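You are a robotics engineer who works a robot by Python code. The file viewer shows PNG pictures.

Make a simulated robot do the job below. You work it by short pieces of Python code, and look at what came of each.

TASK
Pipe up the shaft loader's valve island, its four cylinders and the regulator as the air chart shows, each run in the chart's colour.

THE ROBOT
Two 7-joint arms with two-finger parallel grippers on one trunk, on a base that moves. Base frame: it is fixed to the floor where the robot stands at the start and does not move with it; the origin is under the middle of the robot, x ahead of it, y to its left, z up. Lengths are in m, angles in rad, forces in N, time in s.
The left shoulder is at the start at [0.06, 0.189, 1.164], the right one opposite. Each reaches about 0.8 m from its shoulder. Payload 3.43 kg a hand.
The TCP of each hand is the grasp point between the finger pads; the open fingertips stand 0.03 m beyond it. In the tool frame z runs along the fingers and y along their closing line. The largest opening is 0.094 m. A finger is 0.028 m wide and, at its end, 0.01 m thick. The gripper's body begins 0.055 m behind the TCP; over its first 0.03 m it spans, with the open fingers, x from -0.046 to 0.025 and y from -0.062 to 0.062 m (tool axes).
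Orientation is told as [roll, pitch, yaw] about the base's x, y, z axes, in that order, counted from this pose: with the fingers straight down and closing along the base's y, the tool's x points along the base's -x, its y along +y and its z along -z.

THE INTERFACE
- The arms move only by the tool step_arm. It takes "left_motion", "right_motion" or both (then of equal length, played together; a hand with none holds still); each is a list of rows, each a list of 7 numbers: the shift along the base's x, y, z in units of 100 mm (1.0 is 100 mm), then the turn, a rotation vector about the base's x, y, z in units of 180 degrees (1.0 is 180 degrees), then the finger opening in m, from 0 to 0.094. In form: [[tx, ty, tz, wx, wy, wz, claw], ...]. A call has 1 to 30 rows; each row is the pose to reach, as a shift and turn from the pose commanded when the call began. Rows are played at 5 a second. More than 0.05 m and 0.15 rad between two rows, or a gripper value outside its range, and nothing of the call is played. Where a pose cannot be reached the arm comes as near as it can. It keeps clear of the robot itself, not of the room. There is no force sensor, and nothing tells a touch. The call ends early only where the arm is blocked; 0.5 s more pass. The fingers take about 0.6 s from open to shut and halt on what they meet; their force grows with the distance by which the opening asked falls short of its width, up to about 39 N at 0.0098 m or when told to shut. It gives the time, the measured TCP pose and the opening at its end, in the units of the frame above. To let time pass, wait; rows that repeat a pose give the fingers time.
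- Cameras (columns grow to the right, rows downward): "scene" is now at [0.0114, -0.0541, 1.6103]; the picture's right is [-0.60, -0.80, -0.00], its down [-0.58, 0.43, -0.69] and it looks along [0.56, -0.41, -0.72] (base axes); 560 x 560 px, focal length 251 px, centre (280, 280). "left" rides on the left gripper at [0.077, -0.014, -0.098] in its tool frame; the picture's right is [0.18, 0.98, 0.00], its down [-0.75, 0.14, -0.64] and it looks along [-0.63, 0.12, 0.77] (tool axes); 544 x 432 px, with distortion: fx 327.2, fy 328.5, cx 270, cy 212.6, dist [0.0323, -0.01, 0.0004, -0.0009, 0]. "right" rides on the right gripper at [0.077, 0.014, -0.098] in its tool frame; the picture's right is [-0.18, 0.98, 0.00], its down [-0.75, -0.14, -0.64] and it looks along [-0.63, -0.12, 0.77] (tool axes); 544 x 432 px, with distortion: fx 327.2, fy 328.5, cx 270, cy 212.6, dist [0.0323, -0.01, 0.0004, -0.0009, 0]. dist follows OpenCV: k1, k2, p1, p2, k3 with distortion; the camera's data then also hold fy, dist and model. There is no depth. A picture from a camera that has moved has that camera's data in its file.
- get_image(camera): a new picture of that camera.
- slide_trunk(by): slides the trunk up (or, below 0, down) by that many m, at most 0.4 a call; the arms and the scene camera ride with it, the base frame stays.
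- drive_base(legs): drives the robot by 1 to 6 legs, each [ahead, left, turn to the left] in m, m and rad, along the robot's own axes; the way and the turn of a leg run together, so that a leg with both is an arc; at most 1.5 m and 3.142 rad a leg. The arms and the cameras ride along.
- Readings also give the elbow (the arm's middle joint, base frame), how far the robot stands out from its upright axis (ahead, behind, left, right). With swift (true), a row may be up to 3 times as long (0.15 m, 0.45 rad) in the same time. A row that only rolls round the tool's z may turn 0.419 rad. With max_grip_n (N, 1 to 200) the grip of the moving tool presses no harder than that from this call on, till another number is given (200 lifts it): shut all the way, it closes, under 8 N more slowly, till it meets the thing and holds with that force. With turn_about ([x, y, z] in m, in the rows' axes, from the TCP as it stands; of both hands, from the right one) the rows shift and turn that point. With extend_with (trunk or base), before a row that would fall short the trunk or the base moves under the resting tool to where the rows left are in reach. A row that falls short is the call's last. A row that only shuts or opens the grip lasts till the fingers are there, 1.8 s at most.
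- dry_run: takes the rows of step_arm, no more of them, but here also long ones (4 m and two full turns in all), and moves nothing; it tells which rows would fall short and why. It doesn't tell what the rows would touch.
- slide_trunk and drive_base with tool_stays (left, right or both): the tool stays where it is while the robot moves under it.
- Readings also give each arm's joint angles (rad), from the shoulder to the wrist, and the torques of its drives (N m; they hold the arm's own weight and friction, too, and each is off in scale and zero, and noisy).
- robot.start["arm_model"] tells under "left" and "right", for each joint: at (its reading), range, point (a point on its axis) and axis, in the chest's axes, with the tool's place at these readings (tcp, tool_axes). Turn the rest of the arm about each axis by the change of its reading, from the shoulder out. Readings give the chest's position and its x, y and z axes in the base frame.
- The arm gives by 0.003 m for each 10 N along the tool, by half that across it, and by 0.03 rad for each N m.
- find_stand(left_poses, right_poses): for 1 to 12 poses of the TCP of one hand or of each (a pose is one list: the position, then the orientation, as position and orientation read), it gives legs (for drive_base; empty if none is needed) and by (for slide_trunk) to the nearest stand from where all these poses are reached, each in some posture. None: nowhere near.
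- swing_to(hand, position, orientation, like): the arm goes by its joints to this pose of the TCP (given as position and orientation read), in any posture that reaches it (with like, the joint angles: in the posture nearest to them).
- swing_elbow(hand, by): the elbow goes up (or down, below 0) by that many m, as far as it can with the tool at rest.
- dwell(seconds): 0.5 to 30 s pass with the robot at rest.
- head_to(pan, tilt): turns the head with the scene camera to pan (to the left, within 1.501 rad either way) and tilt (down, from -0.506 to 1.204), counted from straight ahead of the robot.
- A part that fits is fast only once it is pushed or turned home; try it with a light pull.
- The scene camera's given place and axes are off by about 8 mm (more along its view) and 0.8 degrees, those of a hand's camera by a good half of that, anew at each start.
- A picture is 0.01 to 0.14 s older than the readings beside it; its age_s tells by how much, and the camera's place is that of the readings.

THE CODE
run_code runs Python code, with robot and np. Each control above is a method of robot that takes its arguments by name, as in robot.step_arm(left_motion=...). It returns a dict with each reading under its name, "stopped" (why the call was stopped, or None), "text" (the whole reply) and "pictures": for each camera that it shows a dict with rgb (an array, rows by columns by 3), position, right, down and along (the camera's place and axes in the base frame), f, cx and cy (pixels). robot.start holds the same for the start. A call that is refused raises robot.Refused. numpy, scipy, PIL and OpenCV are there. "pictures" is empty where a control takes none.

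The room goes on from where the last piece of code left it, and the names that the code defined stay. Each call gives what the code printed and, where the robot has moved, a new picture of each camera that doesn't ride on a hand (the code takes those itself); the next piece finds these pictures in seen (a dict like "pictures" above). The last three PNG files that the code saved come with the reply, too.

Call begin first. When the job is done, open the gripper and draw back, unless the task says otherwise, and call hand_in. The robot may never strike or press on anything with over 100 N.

Request:
begin()

```text
The code runs in /workdir/runs/start0.
time: 0.0
left_position: [0.4127, -0.0298, 1.101]
left_orientation: [0.002, 0.0, 0.001]
left_finger_gap: 0.094
left_joint angles: [-0.553, 0.473, -0.026, 1.735, 0.0, 0.96, 0.553]
left_joint torques: [0.25, -14.3, -9.65, -3.91, 0.05, 0.06, 0.16]
left_elbow: [0.2078, 0.0992, 1.4364]
right_position: [0.1445, -0.4384, 1.1251]
right_orientation: [0.002, -0.002, 0.002]
right_finger_gap: 0.0942
right_joint angles: [1.25, -0.005, 0.012, 2.278, 0.0, 0.857, -1.25]
right_joint torques: [-1.23, -7.79, -5.73, -5.76, -0.02, 0.05, 0.09]
right_elbow: [0.0708, -0.2247, 1.481]
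trunk travel left (down, up): [-0.736, 0.254]
robot x, y, heading: [-0.0014, -0.0027, -0.001]
stands out: [0.465, 0.23, 0.278, 0.501]
chest position: [0.0005, -0.0013, 1.1625]
chest axes: [[1.0, 0.0, -0.0007], [0.0, 1.0, 0.0011], [0.0007, -0.0011, 1.0]]
head pan, tilt: [-0.639, 0.806]
at 0 s; pictures: scene
```

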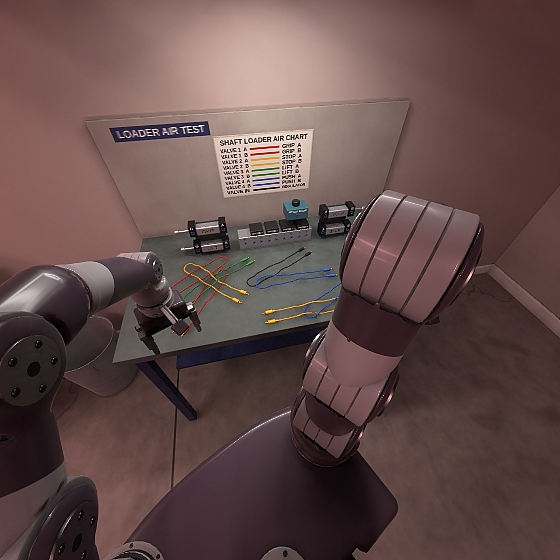

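```python
import json
from PIL import Image
s=robot.start
for k,v in s.items():
    if k not in('pictures','text'): print(k, v)
p=s['pictures']['scene']
print({k:v for k,v in p.items() if k!='rgb'})
Image.fromarray(p['rgb']).crop((80,90,440,390)).resize((1440,1200),Image.LANCZOS).save('a.png')
print([m for m in dir(robot) if not m.startswith('_')])
```

```text
stopped None
time 0.0
left_position [0.4127, -0.0298, 1.101]
left_orientation [0.002, 0.0, 0.001]
left_finger_gap 0.094
left_joint angles [-0.553, 0.473, -0.026, 1.735, 0.0, 0.96, 0.553]
left_joint torques [0.25, -14.3, -9.65, -3.91, 0.05, 0.06, 0.16]
left_elbow [0.2078, 0.0992, 1.4364]
right_position [0.1445, -0.4384, 1.1251]
right_orientation [0.002, -0.002, 0.002]
right_finger_gap 0.0942
right_joint angles [1.25, -0.005, 0.012, 2.278, 0.0, 0.857, -1.25]
right_joint torques [-1.23, -7.79, -5.73, -5.76, -0.02, 0.05, 0.09]
right_elbow [0.0708, -0.2247, 1.481]
trunk travel left (down, up) [-0.736, 0.254]
robot x, y, heading [-0.0014, -0.0027, -0.001]
stands out [0.465, 0.23, 0.278, 0.501]
chest position [0.0005, -0.0013, 1.1625]
chest axes [[1.0, 0.0, -0.0007], [0.0, 1.0, 0.0011], [0.0007, -0.0011, 1.0]]
head pan, tilt [-0.639, 0.806]
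arm_model {'left': {'at': [-0.55379, 0.47298, -0.02618, 1.73468, 0.0, 0.96011, 0.55379], 'range': [[-2.25147, 2.25147], [-0.31416, 2.70526], [-0.45379, 1.65806], [0.03491, 2.56563], [-2.86234, 2.86234], [-2.00713, 0.95993], [-3.00197, 3.00197]], 'point': [[0.0593, 0.19, -0.0998], [0.0592, 0.1902, 0.0002], [0.1206, 0.1523, 0.1416], [0.2055, 0.0999, 0.27], [0.2827, 0.0521, 0.2488], [0.411, -0.0272, 0.1435], [0.411, -0.0273, 0.0735]], 'axis': [[-0.0007, 0.0011, 1.0], [0.5259, 0.8505, -0.0006], [0.5259, 0.8505, -0.0006], [0.5259, 0.8505, -0.0006], [-0.6972, 0.4315, 0.5725], [0.5259, 0.8505, -0.0006], [-0.0007, 0.0011, 1.0]], 'slides': [False, False, False, False, False, False, False], 'tcp': [0.4111, -0.0275, -0.0615], 'tool_axes': [[-1.0, 0.0, -0.0007], [0.0, 1.0, -0.0011], [0.0007, -0.0011, -1.0]]}, 'right': {'at': [1.25, -0.00506, 0.01152, 2.27853, 0.0, 0.85678, -1.25], 'range': [[-2.25147, 2.25147], [-0.31416, 2.70526], [-0.45379, 1.65806], [0.03491, 2.56563], [-2.86234, 2.86234], [-2.00713, 0.95993], [-3.00197, 3.00197]], 'point': [[0.0593, -0.1876, -0.0993], [0.0592, -0.1875, 0.0007], [0.0589, -0.1866, 0.1594], [0.07, -0.2203, 0.318], [0.0978, -0.3039, 0.2876], [0.1417, -0.436, 0.1673], [0.1418, -0.436, 0.0973]], 'axis': [[0.0007, -0.0011, -1.0], [0.949, 0.3153, 0.0003], [0.949, 0.3153, 0.0003], [0.949, 0.3153, 0.0003], [0.2387, -0.7178, -0.654], [0.949, 0.3154, 0.0002], [0.0006, -0.0011, -1.0]], 'slides': [False, False, False, False, False, False, False], 'tcp': [0.1419, -0.4362, -0.0377], 'tool_axes': [[-1.0, 0.0, -0.0006], [0.0, 1.0, -0.0011], [0.0006, -0.0011, -1.0]]}}
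{'position': array([ 0.0114, -0.0541,  1.6103]), 'right': array([-5.964e-01, -8.027e-01, -5.000e-04]), 'down': array([-0.5794,  0.4309, -0.6918]), 'along': array([ 0.5556, -0.4123, -0.722 ]), 'f': 250.9, 'cx': 280.0, 'cy': 280.0, 'age_s': 0.105}
['Refused', 'start']
at 0 s; pictures: a.png
```

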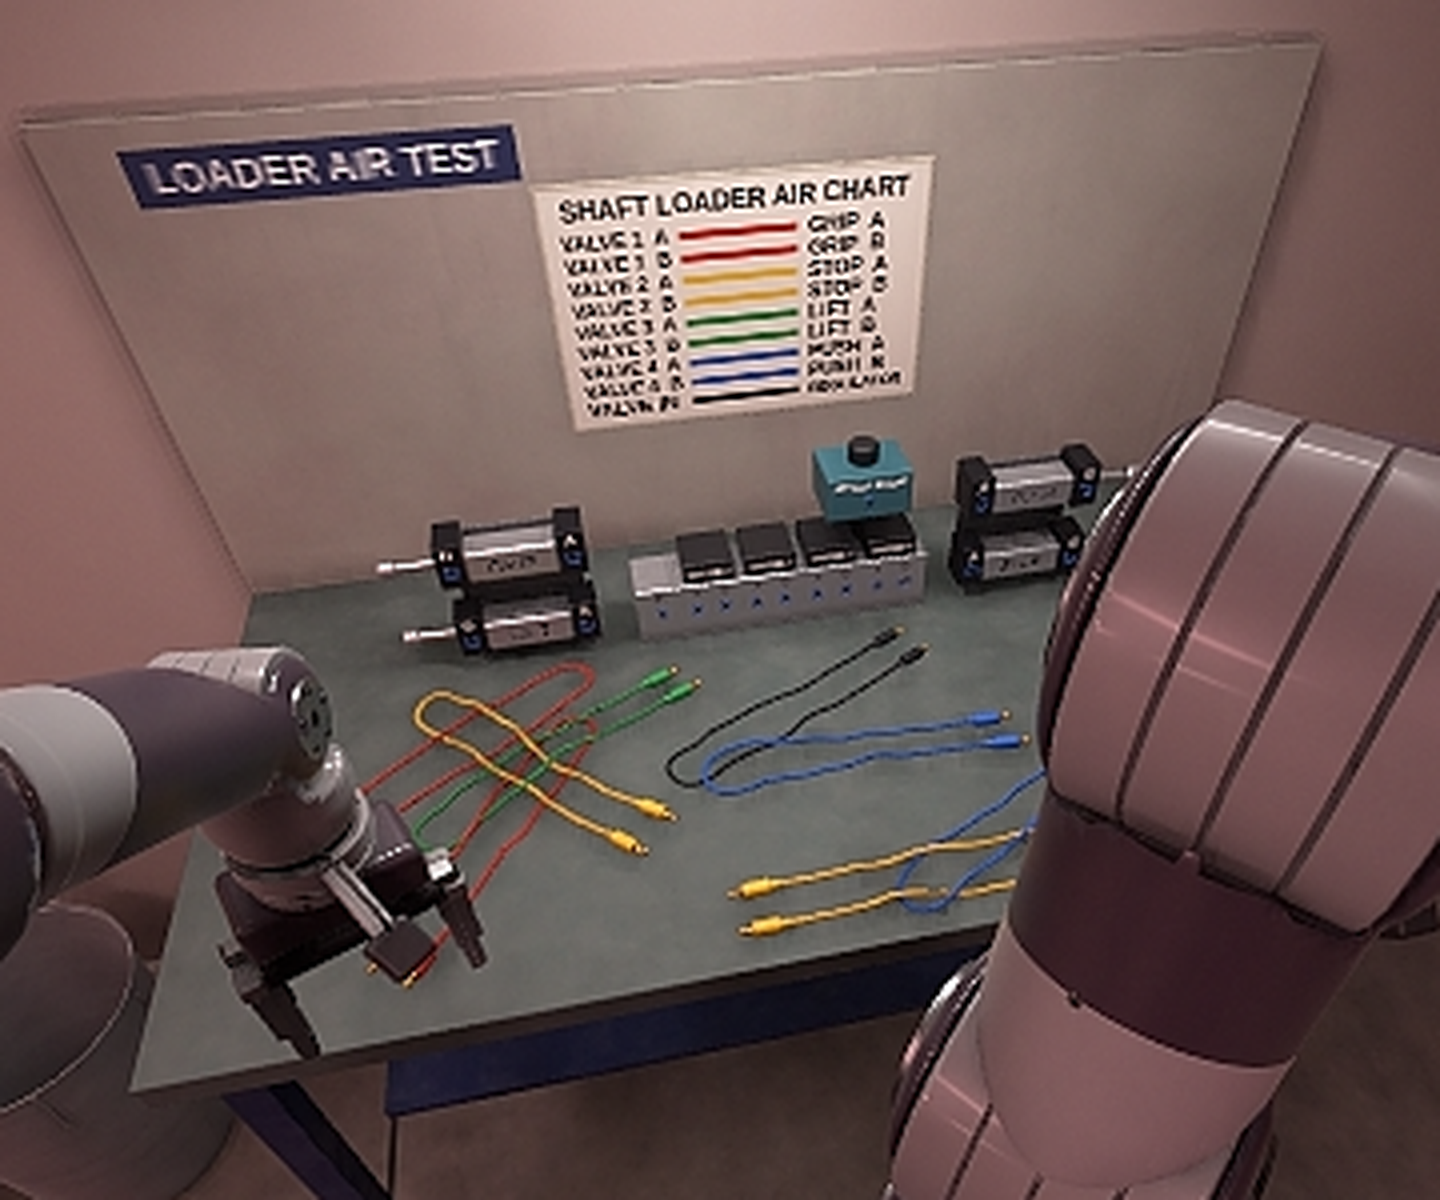

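```python
import cv2, pickle
from scipy.spatial.transform import Rotation as Rot
from PIL import ImageDraw
np.set_printoptions(precision=4,suppress=True,linewidth=160)
def KD(p):
    K=np.array([[p['f'],0,p['cx']],[0,p.get('fy',p['f']),p['cy']],[0,0,1.]])
    D=np.array(p.get('dist',[0,0,0,0,0]),float)
    return K,D
def camR(p): return np.array([p['right'],p['down'],p['along']]).T
def ray(p,u,v):
    K,D=KD(p)
    x=cv2.undistortPoints(np.array([[[u,v]]],float),K,D)[0,0]
    d=camR(p)@np.array([x[0],x[1],1.]); return np.array(p['position']),d/np.linalg.norm(d)
def onz(p,u,v,z):
    o,d=ray(p,u,v); return o+d*(z-o[2])/d[2]
def proj(p,X):
    X=np.atleast_2d(np.array(X,float)); K,D=KD(p)
    c=(X-np.array(p['position']))@camR(p)
    return cv2.projectPoints(c,np.zeros(3),np.zeros(3),K,D)[0][:,0]
def tri(obs):
    A=np.zeros((3,3));b=np.zeros(3)
    for p,u,v in obs:
        o,d=ray(p,u,v);M=np.eye(3)-np.outer(d,d);A+=M;b+=M@o
    X=np.linalg.solve(A,b)
    return X,[np.round(proj(p,X)[0]-[u,v],1) for p,u,v in obs]
def save(p,name,box=None,s=2):
    im=Image.fromarray(p['rgb'])
    if box: im=im.crop(box)
    im.resize((int(im.width*s),int(im.height*s)),Image.LANCZOS).save(name)
r=robot.get_image(camera='left'); print(r.keys()); pl=r['pictures']['left']; print({k:v for k,v in pl.items() if k!='rgb'})
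pr=robot.get_image(camera='right')['pictures']['right']
save(pl,'l.png');save(pr,'r.png')
for z in (0.7,0.75,0.8,0.85,0.9):
    print(z,[onz(p,*uv,z) for uv in [(113,362),(143,238),(325,321),(318,217)]])
```

```text
dict_keys(['stopped', 'text', 'taken', 'pictures'])
{'position': array([ 0.3354, -0.0444,  1.1978]), 'right': array([-0.1848,  0.9828,  0.0029]), 'down': array([0.754 , 0.1399, 0.6418]), 'along': array([ 0.6304,  0.1208, -0.7669]), 'f': 327.2, 'cx': 270.0, 'cy': 212.6, 'fy': 328.5, 'dist': array([ 0.0323, -0.01  ,  0.0004, -0.0009,  0.    ]), 'model': 'radial', 'age_s': 0.105}
0.7 [array([0.7444, 0.1983, 0.7   ]), array([ 1.4811, -0.1234,  0.7   ]), array([ 0.3972, -0.5837,  0.7   ]), array([ 1.0253, -1.1199,  0.7   ])]
0.75 [array([0.7042, 0.1845, 0.75  ]), array([ 1.4003, -0.1196,  0.75  ]), array([ 0.376 , -0.5546,  0.75  ]), array([ 0.9696, -1.0614,  0.75  ])]
0.8 [array([0.6639, 0.1706, 0.8   ]), array([ 1.3196, -0.1158,  0.8   ]), array([ 0.3548, -0.5255,  0.8   ]), array([ 0.9139, -1.0029,  0.8   ])]
0.85 [array([0.6236, 0.1567, 0.85  ]), array([ 1.2389, -0.112 ,  0.85  ]), array([ 0.3336, -0.4964,  0.85  ]), array([ 0.8582, -0.9443,  0.85  ])]
0.9 [array([0.5834, 0.1429, 0.9   ]), array([ 1.1582, -0.1082,  0.9   ]), array([ 0.3124, -0.4673,  0.9   ]), array([ 0.8025, -0.8858,  0.9   ])]
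at 0 s; pictures: l.png, r.png
```

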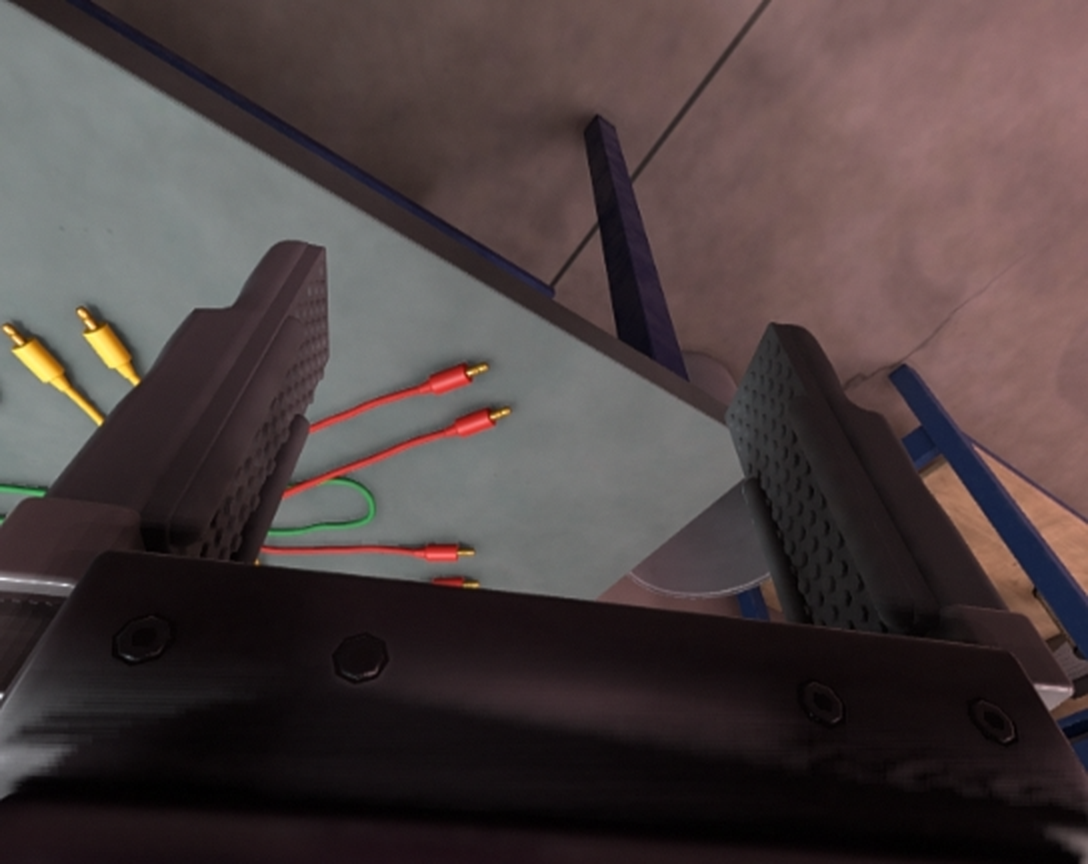

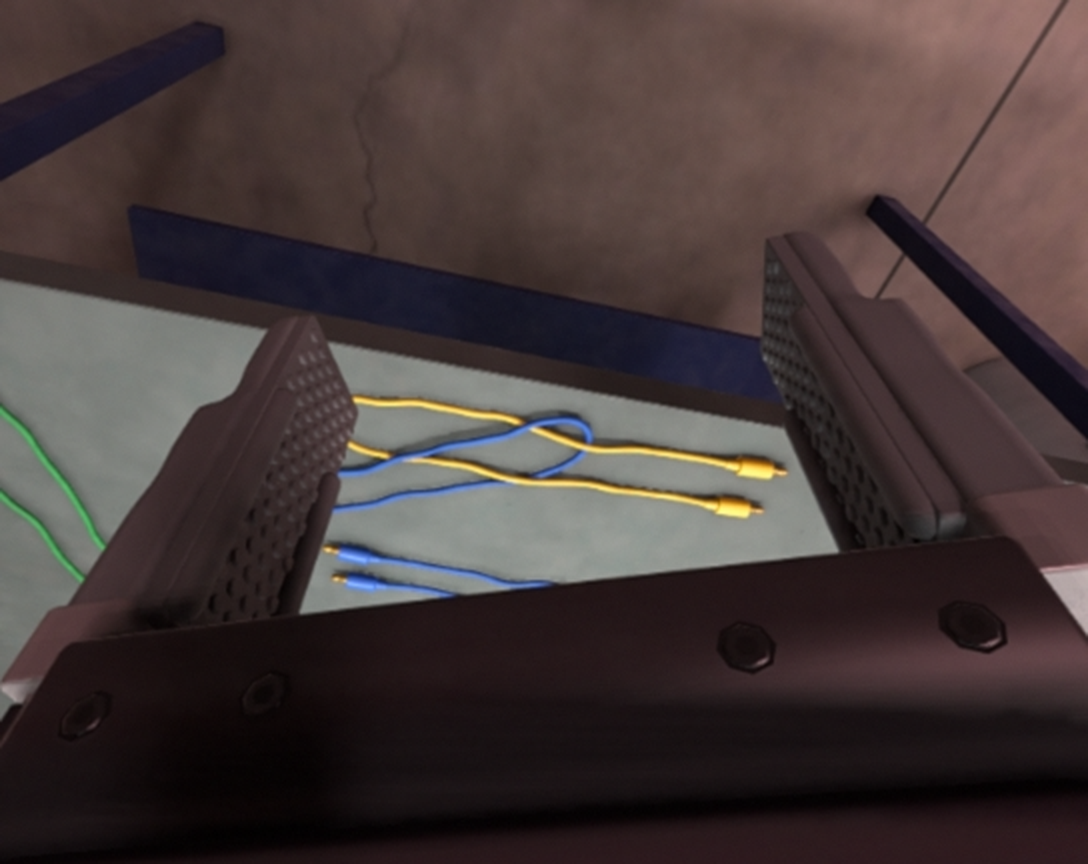

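```python
ps=p
z4=lambda x,y:(x/4+80-.375,y/4+90-.375)
print(tri([(ps,*z4(739,931)),(pr,394,236)]))
print(tri([(ps,*z4(728,894)),(pr,381.5,255.5)]))
print(tri([(ps,*z4(648,853)),(pl,41,153.5)]))
print(tri([(ps,*z4(677,819)),(pl,3,162)]))
print(tri([(ps,*z4(405,984)),(pl,243.5,184)]))
print(tri([(ps,*z4(1012,716)),(pr,166,289)]))
for z in (0.75,0.78,0.8):
  a=onz(ps,*z4(131,1090),z);b=onz(ps,*z4(990,924),z);c=onz(ps,*z4(253,593),z);d=onz(ps,*z4(950,505),z)
  print(a,b,c,d,np.degrees(np.arctan2(*(b-a)[1::-1])),np.degrees(np.arctan2(*(c-a)[1::-1])),np.degrees(np.arctan2(*(d-c)[1::-1])))
```

```text
(array([ 0.4423, -0.3059,  0.8702]), [array([0. , 1.6]), array([-1.3,  3.5])])
(array([ 0.4845, -0.3219,  0.8671]), [array([-0. ,  1.2]), array([-1.1,  2.7])])
(array([ 0.6273, -0.3143,  0.7906]), [array([0.3, 0.7]), array([-0.6,  2.4])])
(array([ 0.641 , -0.3589,  0.8028]), [array([0.2, 0.4]), array([-0.2,  1.6])])
(array([ 0.3455, -0.0488,  1.1761]), [array([-3.5, -0.6]), array([-65.5, -73.1])])
(array([ 0.4994, -0.6932,  0.8679]), [array([-0.5,  0.9]), array([-2.,  2.])])
[0.705  0.1864 0.75  ] [ 0.3722 -0.5629  0.75  ] [ 1.402  -0.1194  0.75  ] [ 0.9824 -1.0658  0.75  ] -113.95301315790358 -23.686878205603442 -113.9078452308866
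[0.6808 0.178  0.78  ] [ 0.3596 -0.5451  0.78  ] [ 1.3535 -0.1171  0.78  ] [ 0.9486 -1.0305  0.78  ] -113.95301315790358 -23.68687820560344 -113.9078452308866
[0.6647 0.1724 0.8   ] [ 0.3512 -0.5333  0.8   ] [ 1.3211 -0.1156  0.8   ] [ 0.926 -1.007  0.8  ] -113.95301315790358 -23.68687820560343 -113.90784523088661
at 0 s; pictures: none, as the robot has not moved
```

```python
TH=np.radians(-23.9)
RB=Rot.from_euler('z',TH).as_matrix()
toB=lambda X:np.array(X)@RB
toW=lambda X:np.array(X)@RB.T
for nm,uv,z in [('FL',(131,1090),.865),('BL',(253,593),.865),('islL',(640,640),.865),('islR',(925,603),.865),('cylL',(455,657),.865),('cylL2',(600,640),.865),('cylR',(958,596),.865)]:
    print(nm,toB(onz(ps,*z4(*uv),z)))
r=robot.head_to(pan=-1.3,tilt=0.9); print(r['text']); save(r['pictures']['scene'],'a.png',s=1.5)
r=robot.head_to(pan=0.6,tilt=0.9); save(r['pictures']['scene'],'b.png',s=1.5)
```

```text
FL [0.4973 0.3891 0.865 ]
BL [1.1566 0.3915 0.865 ]
islL [ 0.9616 -0.0614  0.865 ]
islR [ 0.9556 -0.4061  0.865 ]
cylL [0.9778 0.1483 0.865 ]
cylL2 [ 0.9719 -0.016   0.865 ]
cylR [ 0.9601 -0.4496  0.865 ]
time: 1.4
left_position: [0.4132, -0.0296, 1.1013]
left_orientation: [0.002, 0.001, 0.001]
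left_finger_gap: 0.094
left_joint angles: [-0.553, 0.475, -0.026, 1.731, 0.0, 0.963, 0.553]
left_joint torques: [0.71, -14.18, -9.06, -3.62, 0.03, 0.07, 0.21]
left_elbow: [0.2077, 0.0972, 1.4326]
right_position: [0.1445, -0.4386, 1.1251]
right_orientation: [0.002, 0.0, 0.002]
right_finger_gap: 0.0942
right_joint angles: [1.25, -0.003, 0.012, 2.278, 0.0, 0.859, -1.25]
right_joint torques: [-1.17, -7.84, -5.75, -5.61, -0.02, 0.05, 0.09]
right_elbow: [0.0708, -0.2247, 1.481]
trunk travel left (down, up): [-0.736, 0.254]
robot x, y, heading: [-0.0014, -0.0027, -0.001]
stands out: [0.466, 0.23, 0.278, 0.501]
chest position: [0.0005, -0.0013, 1.1625]
chest axes: [[1.0, 0.0, -0.0007], [0.0, 1.0, 0.0011], [0.0007, -0.0011, 1.0]]
head pan, tilt: [-1.299, 0.899]
Traceback (most recent call last):
  File "code4", line 7, in <module>
    r=robot.head_to(pan=-1.3,tilt=0.9); print(r['text']); save(r['pictures']['scene'],'a.png',s=1.5)
                                                               ~~~~~~~~~~~~~^^^^^^^^^
KeyError: 'scene'
at 1 s; pictures: scene
```

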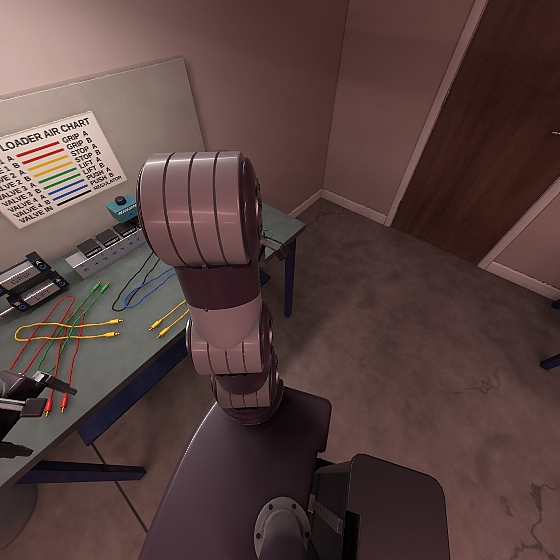

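```python
r=robot.drive_base(legs=[[0,0,float(TH)],[0.08,-0.234,0]]); print(r['text'])
r=robot.head_to(pan=0,tilt=0.75)
```

```text
time: 5.1
left_position: [0.3441, -0.442, 1.1016]
left_orientation: [0.001, 0.002, -0.416]
left_finger_gap: 0.094
left_joint angles: [-0.553, 0.473, -0.026, 1.735, 0.0, 0.962, 0.553]
left_joint torques: [0.78, -14.76, -9.2, -3.53, 0.09, -0.01, 0.26]
left_elbow: [0.206, -0.2451, 1.4356]
right_position: [-0.0667, -0.7081, 1.1253]
right_orientation: [0.002, 0.002, -0.415]
right_finger_gap: 0.0942
right_joint angles: [1.25, -0.005, 0.012, 2.279, 0.0, 0.859, -1.25]
right_joint torques: [-1.27, -7.94, -5.83, -5.46, -0.03, 0.01, 0.08]
right_elbow: [-0.0469, -0.4815, 1.4808]
trunk travel left (down, up): [-0.736, 0.254]
robot x, y, heading: [-0.0276, -0.2484, -0.411]
stands out: [0.465, 0.265, 0.278, 0.5]
chest position: [-0.0208, -0.2499, 1.1634]
chest axes: [[0.9149, -0.4037, -0.0005], [0.4037, 0.9149, 0.0009], [0.0001, -0.0011, 1.0]]
head pan, tilt: [-1.299, 0.899]
at 7 s; pictures: scene
```

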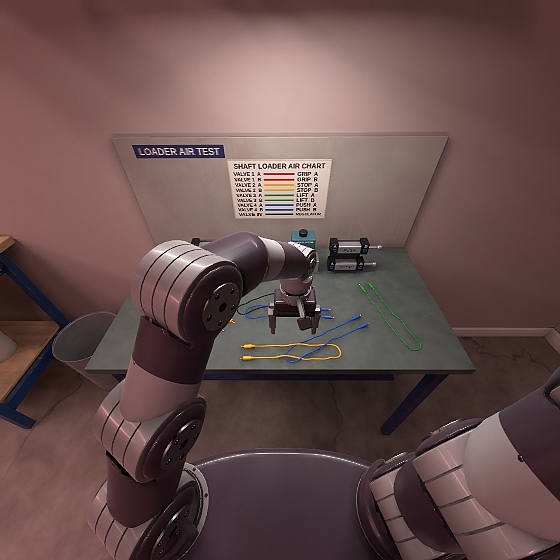

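```python
R0=np.diag([-1.,1,-1])
S={}
def upd(r):
    for k,v in r.items():
        if k not in('pictures','text'): S[k]=v
    return r
upd(r)
def pose(h):
    "measured pose in bench frame"
    return toB(S[h+'_position']), RB.T@Rot.from_euler('xyz',S[h+'_orientation']).as_matrix()@R0
def ori(yaw=0,tilt=0,flip=False,roll=0):
    "bench-frame tool rotation; tilt>0 fingers lean toward heading yaw (deg)"
    R=Rot.from_euler('xyz',[roll,-tilt,yaw],degrees=True).as_matrix()@R0
    return R@np.diag([-1.,-1,1]) if flip else R
def rpyW(R): return Rot.from_matrix(RB@R@R0).as_euler('xyz')
G={'left':0.094,'right':0.094}
def mkrows(h,wps,step=0.03,astep=0.12,start=None):
    p0,Rs=start if start is not None else pose(h)
    rows=[];pa,Ra,ga=p0,Rs,G[h]
    for w in wps:
        pb=pa if w[0] is None else np.array(w[0],float); Rb=Ra if w[1] is None else w[1]
        gb=w[2] if len(w)>2 and w[2] is not None else ga
        st=w[3] if len(w)>3 else step
        rv=Rot.from_matrix(Rb@Ra.T).as_rotvec()
        n=int(max(1,np.ceil(np.linalg.norm(pb-pa)/st),np.ceil(np.linalg.norm(rv)/astep)))
        for i in range(1,n+1):
            t=i/n; rows.append((pa+(pb-pa)*t,Rot.from_rotvec(rv*t).as_matrix()@Ra,gb))
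        pa,Ra,ga=pb,Rb,gb
    return (p0,Rs),rows
def enc(st,rows):
    return [[*map(float,toW(p-st[0])*10),*map(float,toW(Rot.from_matrix(R@st[1].T).as_rotvec())/np.pi),float(g)] for p,R,g in rows]
CMD={}
def path(h,wps,step=0.03,astep=0.12,usecmd=False,quiet=True,**kw):
    st,rows=mkrows(h,wps,step,astep,CMD.get(h) if usecmd else None)
    while rows:
        ch,rows=rows[:30],rows[30:]
        r=upd(robot.step_arm(**{h+'_motion':enc(st,ch)},**kw))
        G[h]=ch[-1][2]; st=ch[-1][:2]; CMD[h]=st
        if r['stopped']:
            print('STOPPED',r['stopped']); CMD[h]=pose(h); break
    p,R=pose(h)
    e=p-st[0]; ea=np.degrees(Rot.from_matrix(R@st[1].T).as_rotvec())
    if not quiet or np.linalg.norm(e)>0.004: print(h,'at',p,'err mm',np.round(e*1000,1),'deg',np.round(ea,1),'gap',S[h+'_finger_gap'])
    return r
def dry(h,wps,step=0.03):
    st,rows=mkrows(h,wps,step=1,astep=1.5)
    r=robot.dry_run(**{h+'_motion':enc(st,rows)}); return r['text']
def pic(c):
    p=dict(robot.get_image(camera=c)['pictures'][c])
    return Bpic(p,c)
def Bpic(p,c='scene'):
    p=dict(p)
    for k in('position','right','down','along'): p[k]=toB(p[k])
    p['cam']=c
    if c!='scene': p['tcp'],p['R']=pose(c); p['gap']=S[c+'_finger_gap']; p['q']=list(S[c+'_joint angles'])
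    return p
print(pose('left'),pose('right'))
print(dry('left',[([0.35,0.25,1.15],ori())]))
r=path('left',[([0.35,0.25,1.15],ori())],quiet=False); print(r['text'], r['pictures'].keys())
P0=pic('scene'); save(P0,'a.png',(100,130,480,390),4)
```

```text
(array([ 0.4937, -0.2652,  1.1015]), array([[-1.    , -0.0011, -0.002 ],
       [-0.0011,  1.    ,  0.001 ],
       [ 0.002 ,  0.001 , -1.    ]])) (array([ 0.226 , -0.6749,  1.125 ]), array([[-1.    , -0.0021, -0.002 ],
       [-0.0021,  1.    ,  0.002 ],
       [ 0.002 ,  0.002 , -1.    ]]))
left hand would fall short: row 1 (row 1: joint 6 at its end (1 is at the shoulder); short by 0.066 m and 0.0 rad; the last pose is in reach with the trunk moved by 0.05 m; with extend_with the robot looks for a place from which the rows are in reach)
left at [0.3671 0.1834 1.143 ] err mm [ 17.1 -66.6  -7. ] deg [-0.1 -0.   0.1] gap 0.094
time: 10.6
left_position: [0.4099, 0.019, 1.143]
left_orientation: [-0.002, 0.0, -0.416]
left_finger_gap: 0.094
left_joint angles: [0.798, 0.126, 0.03, 2.012, 0.002, 0.972, -0.798]
left_joint torques: [0.41, -9.76, -7.69, -3.6, -0.06, 0.01, 0.24]
left_elbow: [0.1816, -0.0696, 1.4722]
left hand out of reach, approached as far as the arm can: row 16 (row 16: joint 6 at its end (1 is at the shoulder); short by 0.01 m and 0.0 rad)
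right_position: [-0.0671, -0.7073, 1.125]
right_orientation: [0.002, 0.002, -0.415]
right_finger_gap: 0.0942
right_joint angles: [1.25, -0.003, 0.012, 2.278, 0.0, 0.859, -1.25]
right_joint torques: [-1.28, -8.22, -5.76, -5.5, -0.06, 0.02, 0.12]
right_elbow: [-0.0421, -0.4816, 1.4828]
left joints allow a turn about the tool's z of: [2.094, -3.665]
trunk travel left (down, up): [-0.736, 0.254]
robot x, y, heading: [-0.0276, -0.2483, -0.411]
stands out: [0.338, 0.265, 0.481, 0.5]
chest position: [-0.02, -0.2486, 1.1637]
chest axes: [[0.9149, -0.4037, -0.0002], [0.4037, 0.9149, 0.0], [0.0002, 0.0, 1.0]]
head pan, tilt: [-0.002, 0.75] dict_keys([])
at 11 s; pictures: scene, a.png
```

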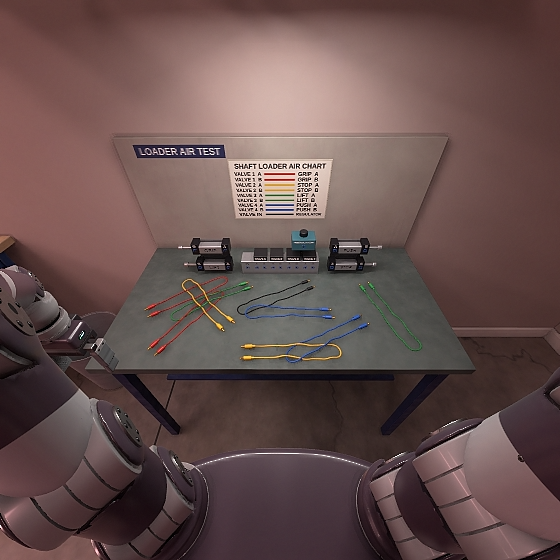

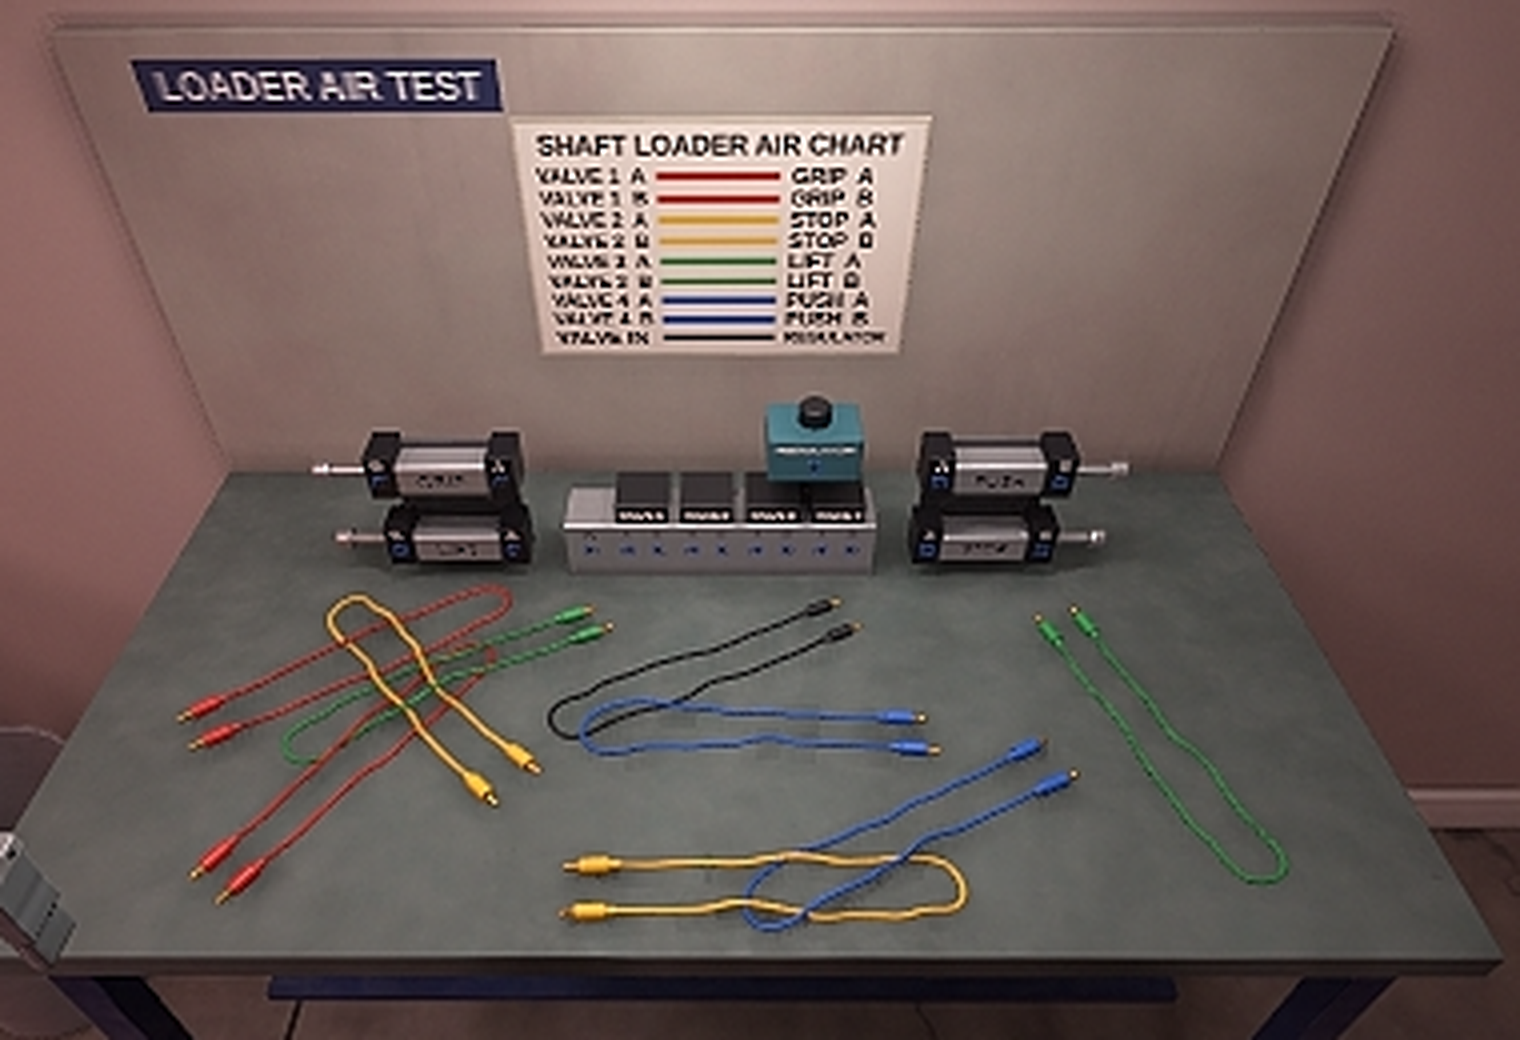

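```python
from scipy.optimize import least_squares
AM=robot.start['arm_model']
def fk_chest(h,q):
    m=AM[h];R=np.eye(3);t=np.zeros(3);pts=[]
    for i in range(7):
        a=np.array(m['axis'][i]);a=a/np.linalg.norm(a);c=np.array(m['point'][i])
        pts.append(R@c+t)
        Ri=Rot.from_rotvec(a*(q[i]-m['at'][i])).as_matrix()
        t=R@(c-Ri@c)+t;R=R@Ri
    return R@np.array(m['tcp'])+t,R@np.array(m['tool_axes']).T,np.array(pts)
def chest():
    return toB(S['chest position']),RB.T@np.array(S['chest axes']).T
def fk(h,q,ch=None):
    c,Rc=ch or chest();p,R,pts=fk_chest(h,q);return c+Rc@p,Rc@R,c+pts@Rc.T
for h in('left','right'):
    p_,R_,pts=fk(h,S[h+'_joint angles']);print(p_,pose(h)[0],np.degrees(Rot.from_matrix(R_@pose(h)[1].T).as_rotvec()));print(pts)
print(chest())
for nm,uv in [('FL',(85,369.5)),('FR',(475,370)),('BL',(157.5,248)),('BR',(404.5,248)),('islL',(242,273.5)),('islR',(318,273.5))]:
    print(nm,onz(P0,*uv,0.865))
r=upd(robot.head_to(pan=0,tilt=1.2))
```

```text
[0.3662 0.1856 1.1443] [0.3671 0.1834 1.143 ] [ 0.0486 -0.1604  0.0903]
[[ 0.1414 -0.0453  1.0639]
 [ 0.1413 -0.0452  1.1639]
 [ 0.1551 -0.0307  1.3214]
 [ 0.1961  0.0117  1.4729]
 [ 0.2596  0.077   1.4528]
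 [ 0.3656  0.186   1.3493]
 [ 0.3658  0.1859  1.2793]]
[ 0.2249 -0.6709  1.1254] [ 0.2252 -0.6738  1.125 ] [ 0.0502 -0.0615 -0.0317]
[[ 0.142  -0.4229  1.0644]
 [ 0.1419 -0.4228  1.1644]
 [ 0.1418 -0.4222  1.3231]
 [ 0.1531 -0.4562  1.4816]
 [ 0.181  -0.5397  1.451 ]
 [ 0.225  -0.6716  1.3304]
 [ 0.225  -0.6713  1.2604]]
(array([ 0.0824, -0.2354,  1.1637]), array([[ 1.    , -0.0016,  0.0002],
       [ 0.0016,  1.    ,  0.0001],
       [-0.0002,  0.    ,  1.    ]]))
FL [0.5012 0.3828 0.865 ]
FR [ 0.4998 -0.8537  0.865 ]
BL [1.1565 0.3871 0.865 ]
BR [ 1.1569 -0.8687  0.865 ]
islL [ 0.961  -0.0643  0.865 ]
islR [ 0.9611 -0.4073  0.865 ]
at 12 s; pictures: scene
```

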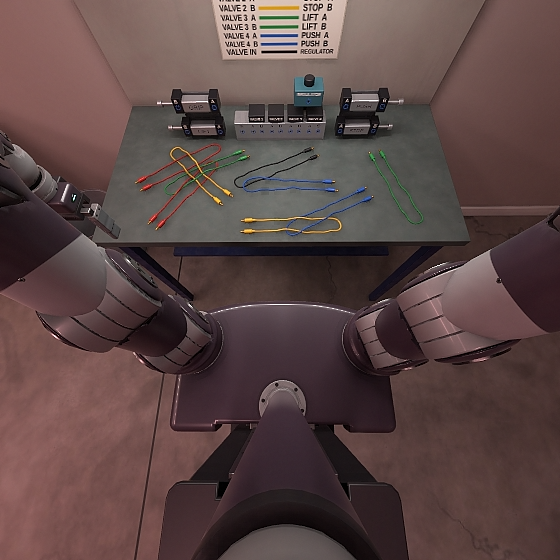

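```python
r=upd(robot.drive_base(legs=[[0.15,0,0]])); print(r['text'])
r=upd(robot.head_to(pan=0,tilt=0.9))
P1=pic('scene'); save(P1,'a.png',(170,160,400,260),6)
print(chest())
```

```text
time: 13.7
left_position: [0.5434, -0.0391, 1.1438]
left_orientation: [0.002, 0.001, -0.413]
left_finger_gap: 0.094
left_joint angles: [0.794, 0.126, 0.03, 2.012, -0.002, 0.972, -0.794]
left_joint torques: [0.76, -9.65, -7.55, -3.36, -0.07, 0.11, 0.27]
left_elbow: [0.3147, -0.1308, 1.4736]
right_position: [0.0688, -0.7656, 1.1235]
right_orientation: [0.002, 0.001, -0.413]
right_finger_gap: 0.0942
right_joint angles: [1.25, -0.003, 0.012, 2.278, 0.0, 0.859, -1.25]
right_joint torques: [-0.99, -8.01, -5.79, -5.72, -0.07, 0.08, 0.1]
right_elbow: [0.089, -0.5411, 1.4826]
trunk travel left (down, up): [-0.736, 0.254]
robot x, y, heading: [0.1123, -0.3054, -0.411]
stands out: [0.34, 0.239, 0.481, 0.5]
chest position: [0.1139, -0.308, 1.1633]
chest axes: [[0.9155, -0.4022, -0.0013], [0.4022, 0.9155, 0.0], [0.0012, -0.0005, 1.0]]
head pan, tilt: [-0.002, 1.201]
(array([ 0.2279, -0.2353,  1.1648]), array([[ 0.9999, -0.0032,  0.0002],
       [ 0.0032,  0.9999, -0.    ],
       [-0.0002,  0.    ,  1.    ]]))
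at 15 s; pictures: scene, a.png
```

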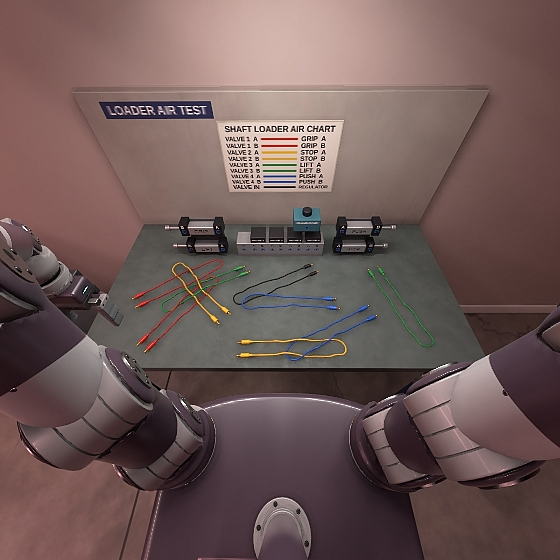

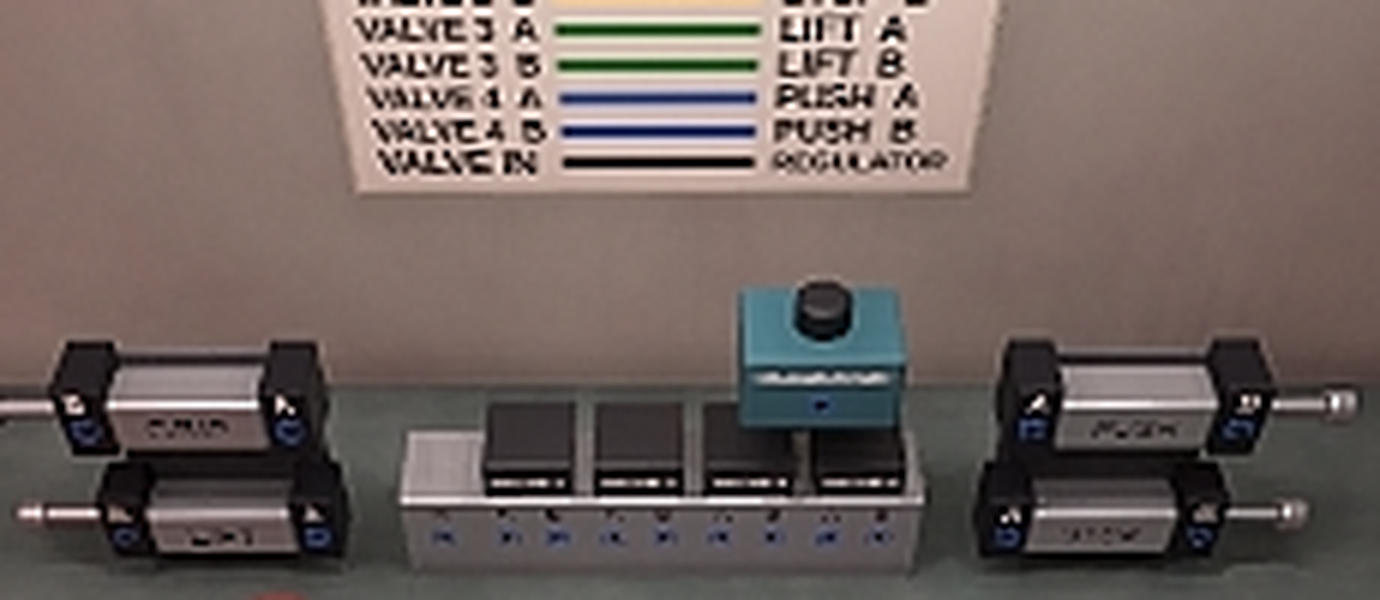

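```python
w=[([0.62,0.12,1.08],ori(0,30)),([0.82,0.06,0.99],ori(0,30))]
print(dry('left',w))
r=path('left',w,quiet=False); print(S['left_joint angles'])
V={}
V['l0']=pic('left'); save(V['l0'],'a.png',s=2.5)
r=path('left',[([0.82,-0.15,0.99],ori(0,30))],quiet=False)
V['l1']=pic('left'); save(V['l1'],'b.png',s=2.5)
```

```text
every row is in reach
left at [0.8207 0.0606 0.9885] err mm [ 0.7  0.6 -1.5] deg [-0.2  0.4 -0.2] gap 0.094
[0.241, 0.757, 0.077, 1.648, 0.686, 0.199, -0.89]
left at [ 0.8185 -0.1492  0.9912] err mm [-1.5  0.8  1.2] deg [ 0.3 -0.3  0.1] gap 0.094
at 20 s; pictures: scene, a.png, b.png
```

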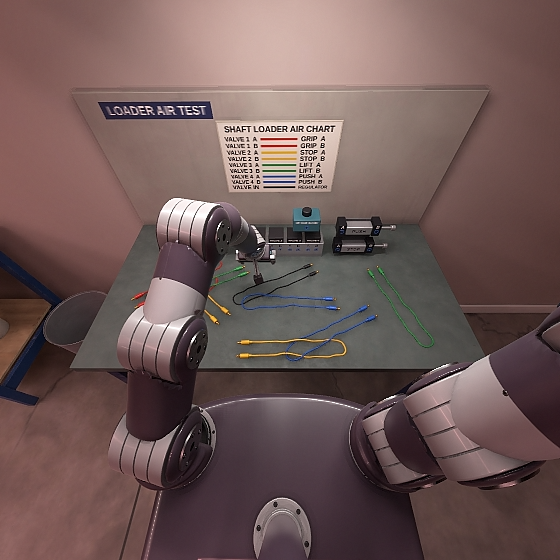

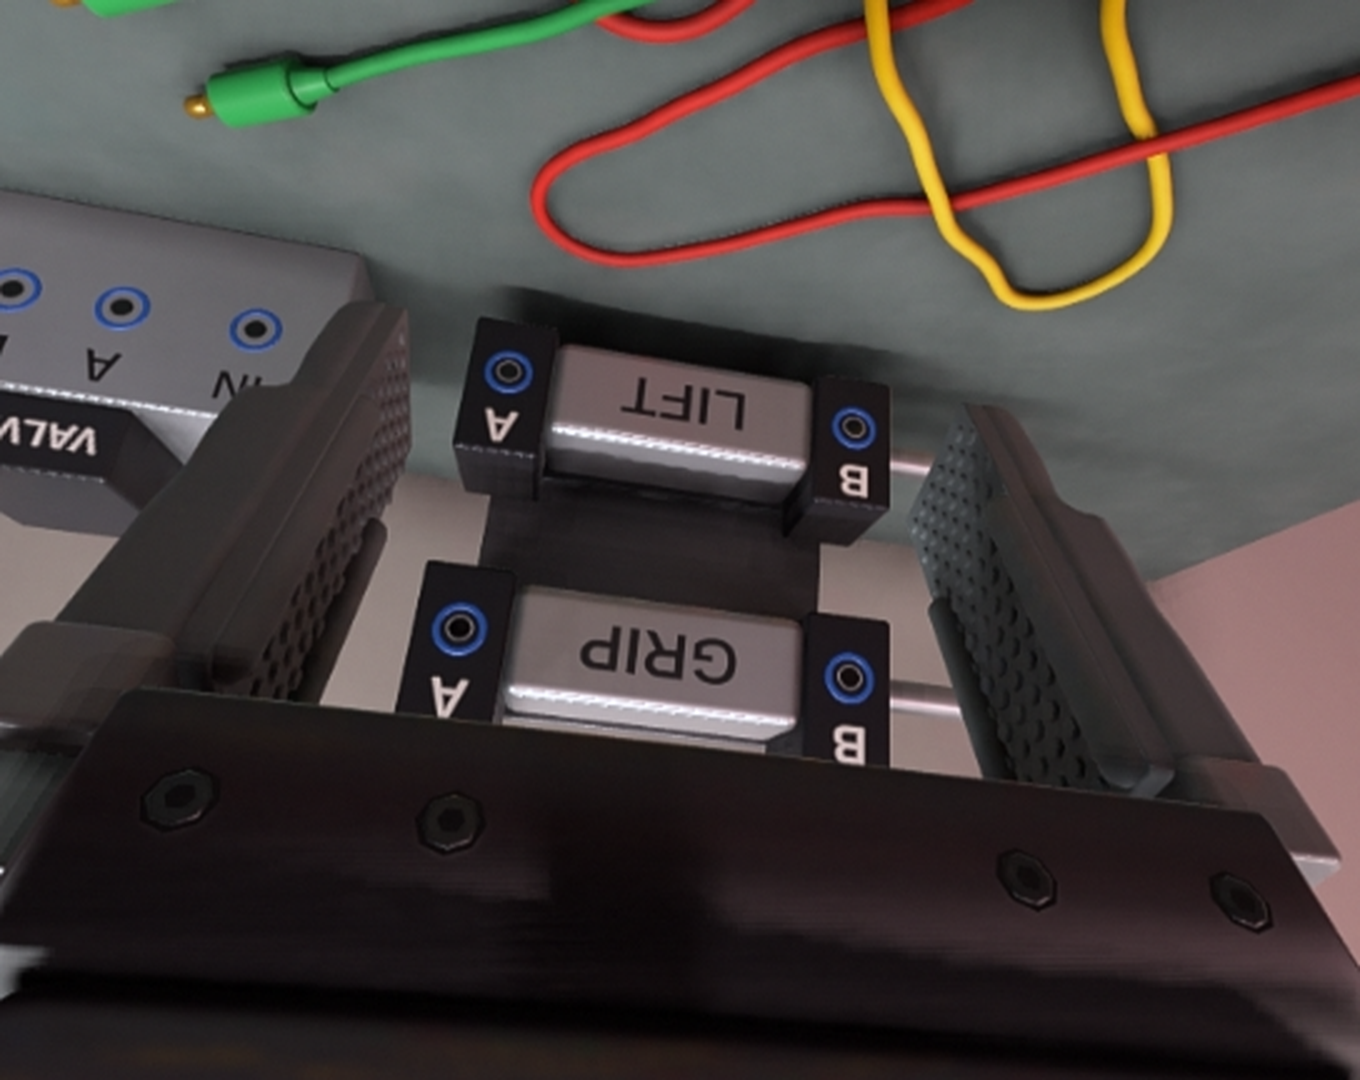

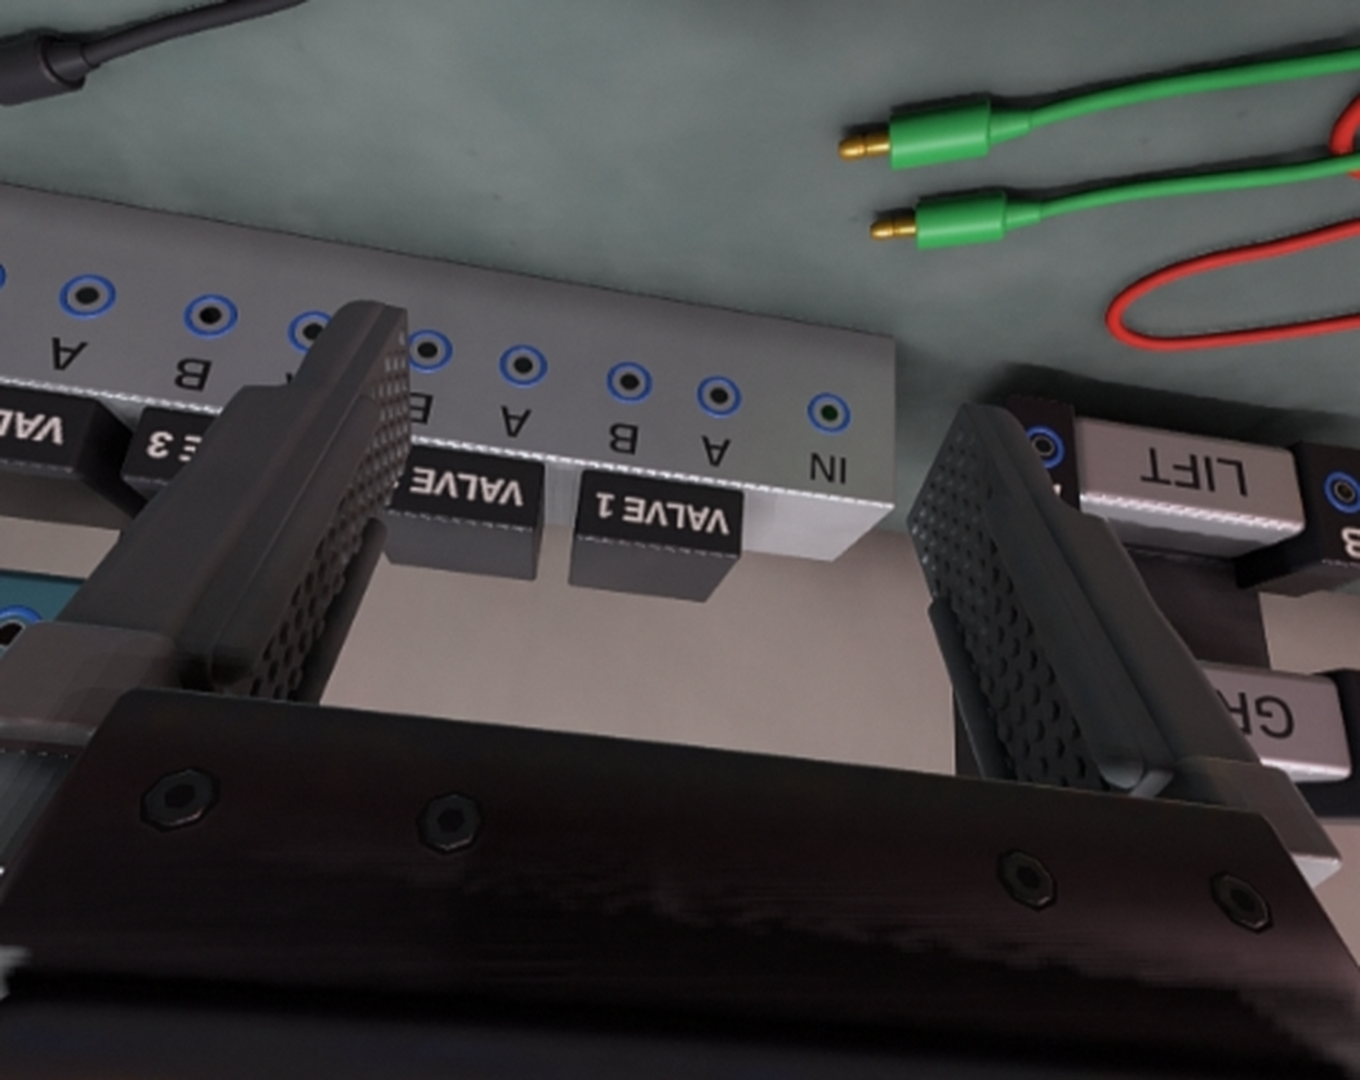

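```python
def show(p,name,s=2,box=None,marks=None):
    "upright (180 deg turned) view for hand cameras"
    im=Image.fromarray(p['rgb'])
    x0,y0=(box[:2] if box else (0,0))
    if box: im=im.crop(box)
    im=im.resize((int(im.width*s),int(im.height*s)),Image.LANCZOS)
    d=ImageDraw.Draw(im)
    for m in (marks if marks is not None else []):
        x,y=(m[0]-x0+.5)*s,(m[1]-y0+.5)*s
        d.line([x-5,y,x+5,y],fill=(255,0,255));d.line([x,y-5,x,y+5],fill=(255,0,255))
    if p['cam']!='scene': im=im.rotate(180)
    if name: im.save(name)
    return im
def sheet(ims,name,cols=2):
    w=max(i.width for i in ims);h=max(i.height for i in ims);rows=-(-len(ims)//cols)
    o=Image.new('RGB',(w*cols,h*rows))
    for k,i in enumerate(ims): o.paste(i,((k%cols)*w,(k//cols)*h))
    o.save(name)
views=[([0.82,-0.28,0.99],ori(0,30)),([0.83,-0.36,1.01],ori(-15,35)),([0.84,-0.25,0.98],ori(20,20)),([0.85,-0.2,0.99],ori(-25,15)),
([0.86,-0.12,0.97],ori(0,15,roll=15)),([0.86,-0.05,0.97],ori(0,15,roll=-15)),([0.84,0.0,1.0],ori(25,35)),([0.85,0.08,0.97],ori(-20,20)),([0.86,0.10,1.02],ori(0,25)),([0.76,0.0,1.0],ori(0,35)),([0.76,-0.2,1.0],ori(0,35))]
for i,w in enumerate(views):
    path('left',[w]); upd(robot.dwell(seconds=0.5)); V[f'l{i+2}']=pic('left')
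sheet([show(V[f'l{i}'],None,1) for i in range(2,11)],'a.png',3)
show(V['l3'],'b.png',2)
```

```text
at 44 s; pictures: scene, a.png, b.png
```

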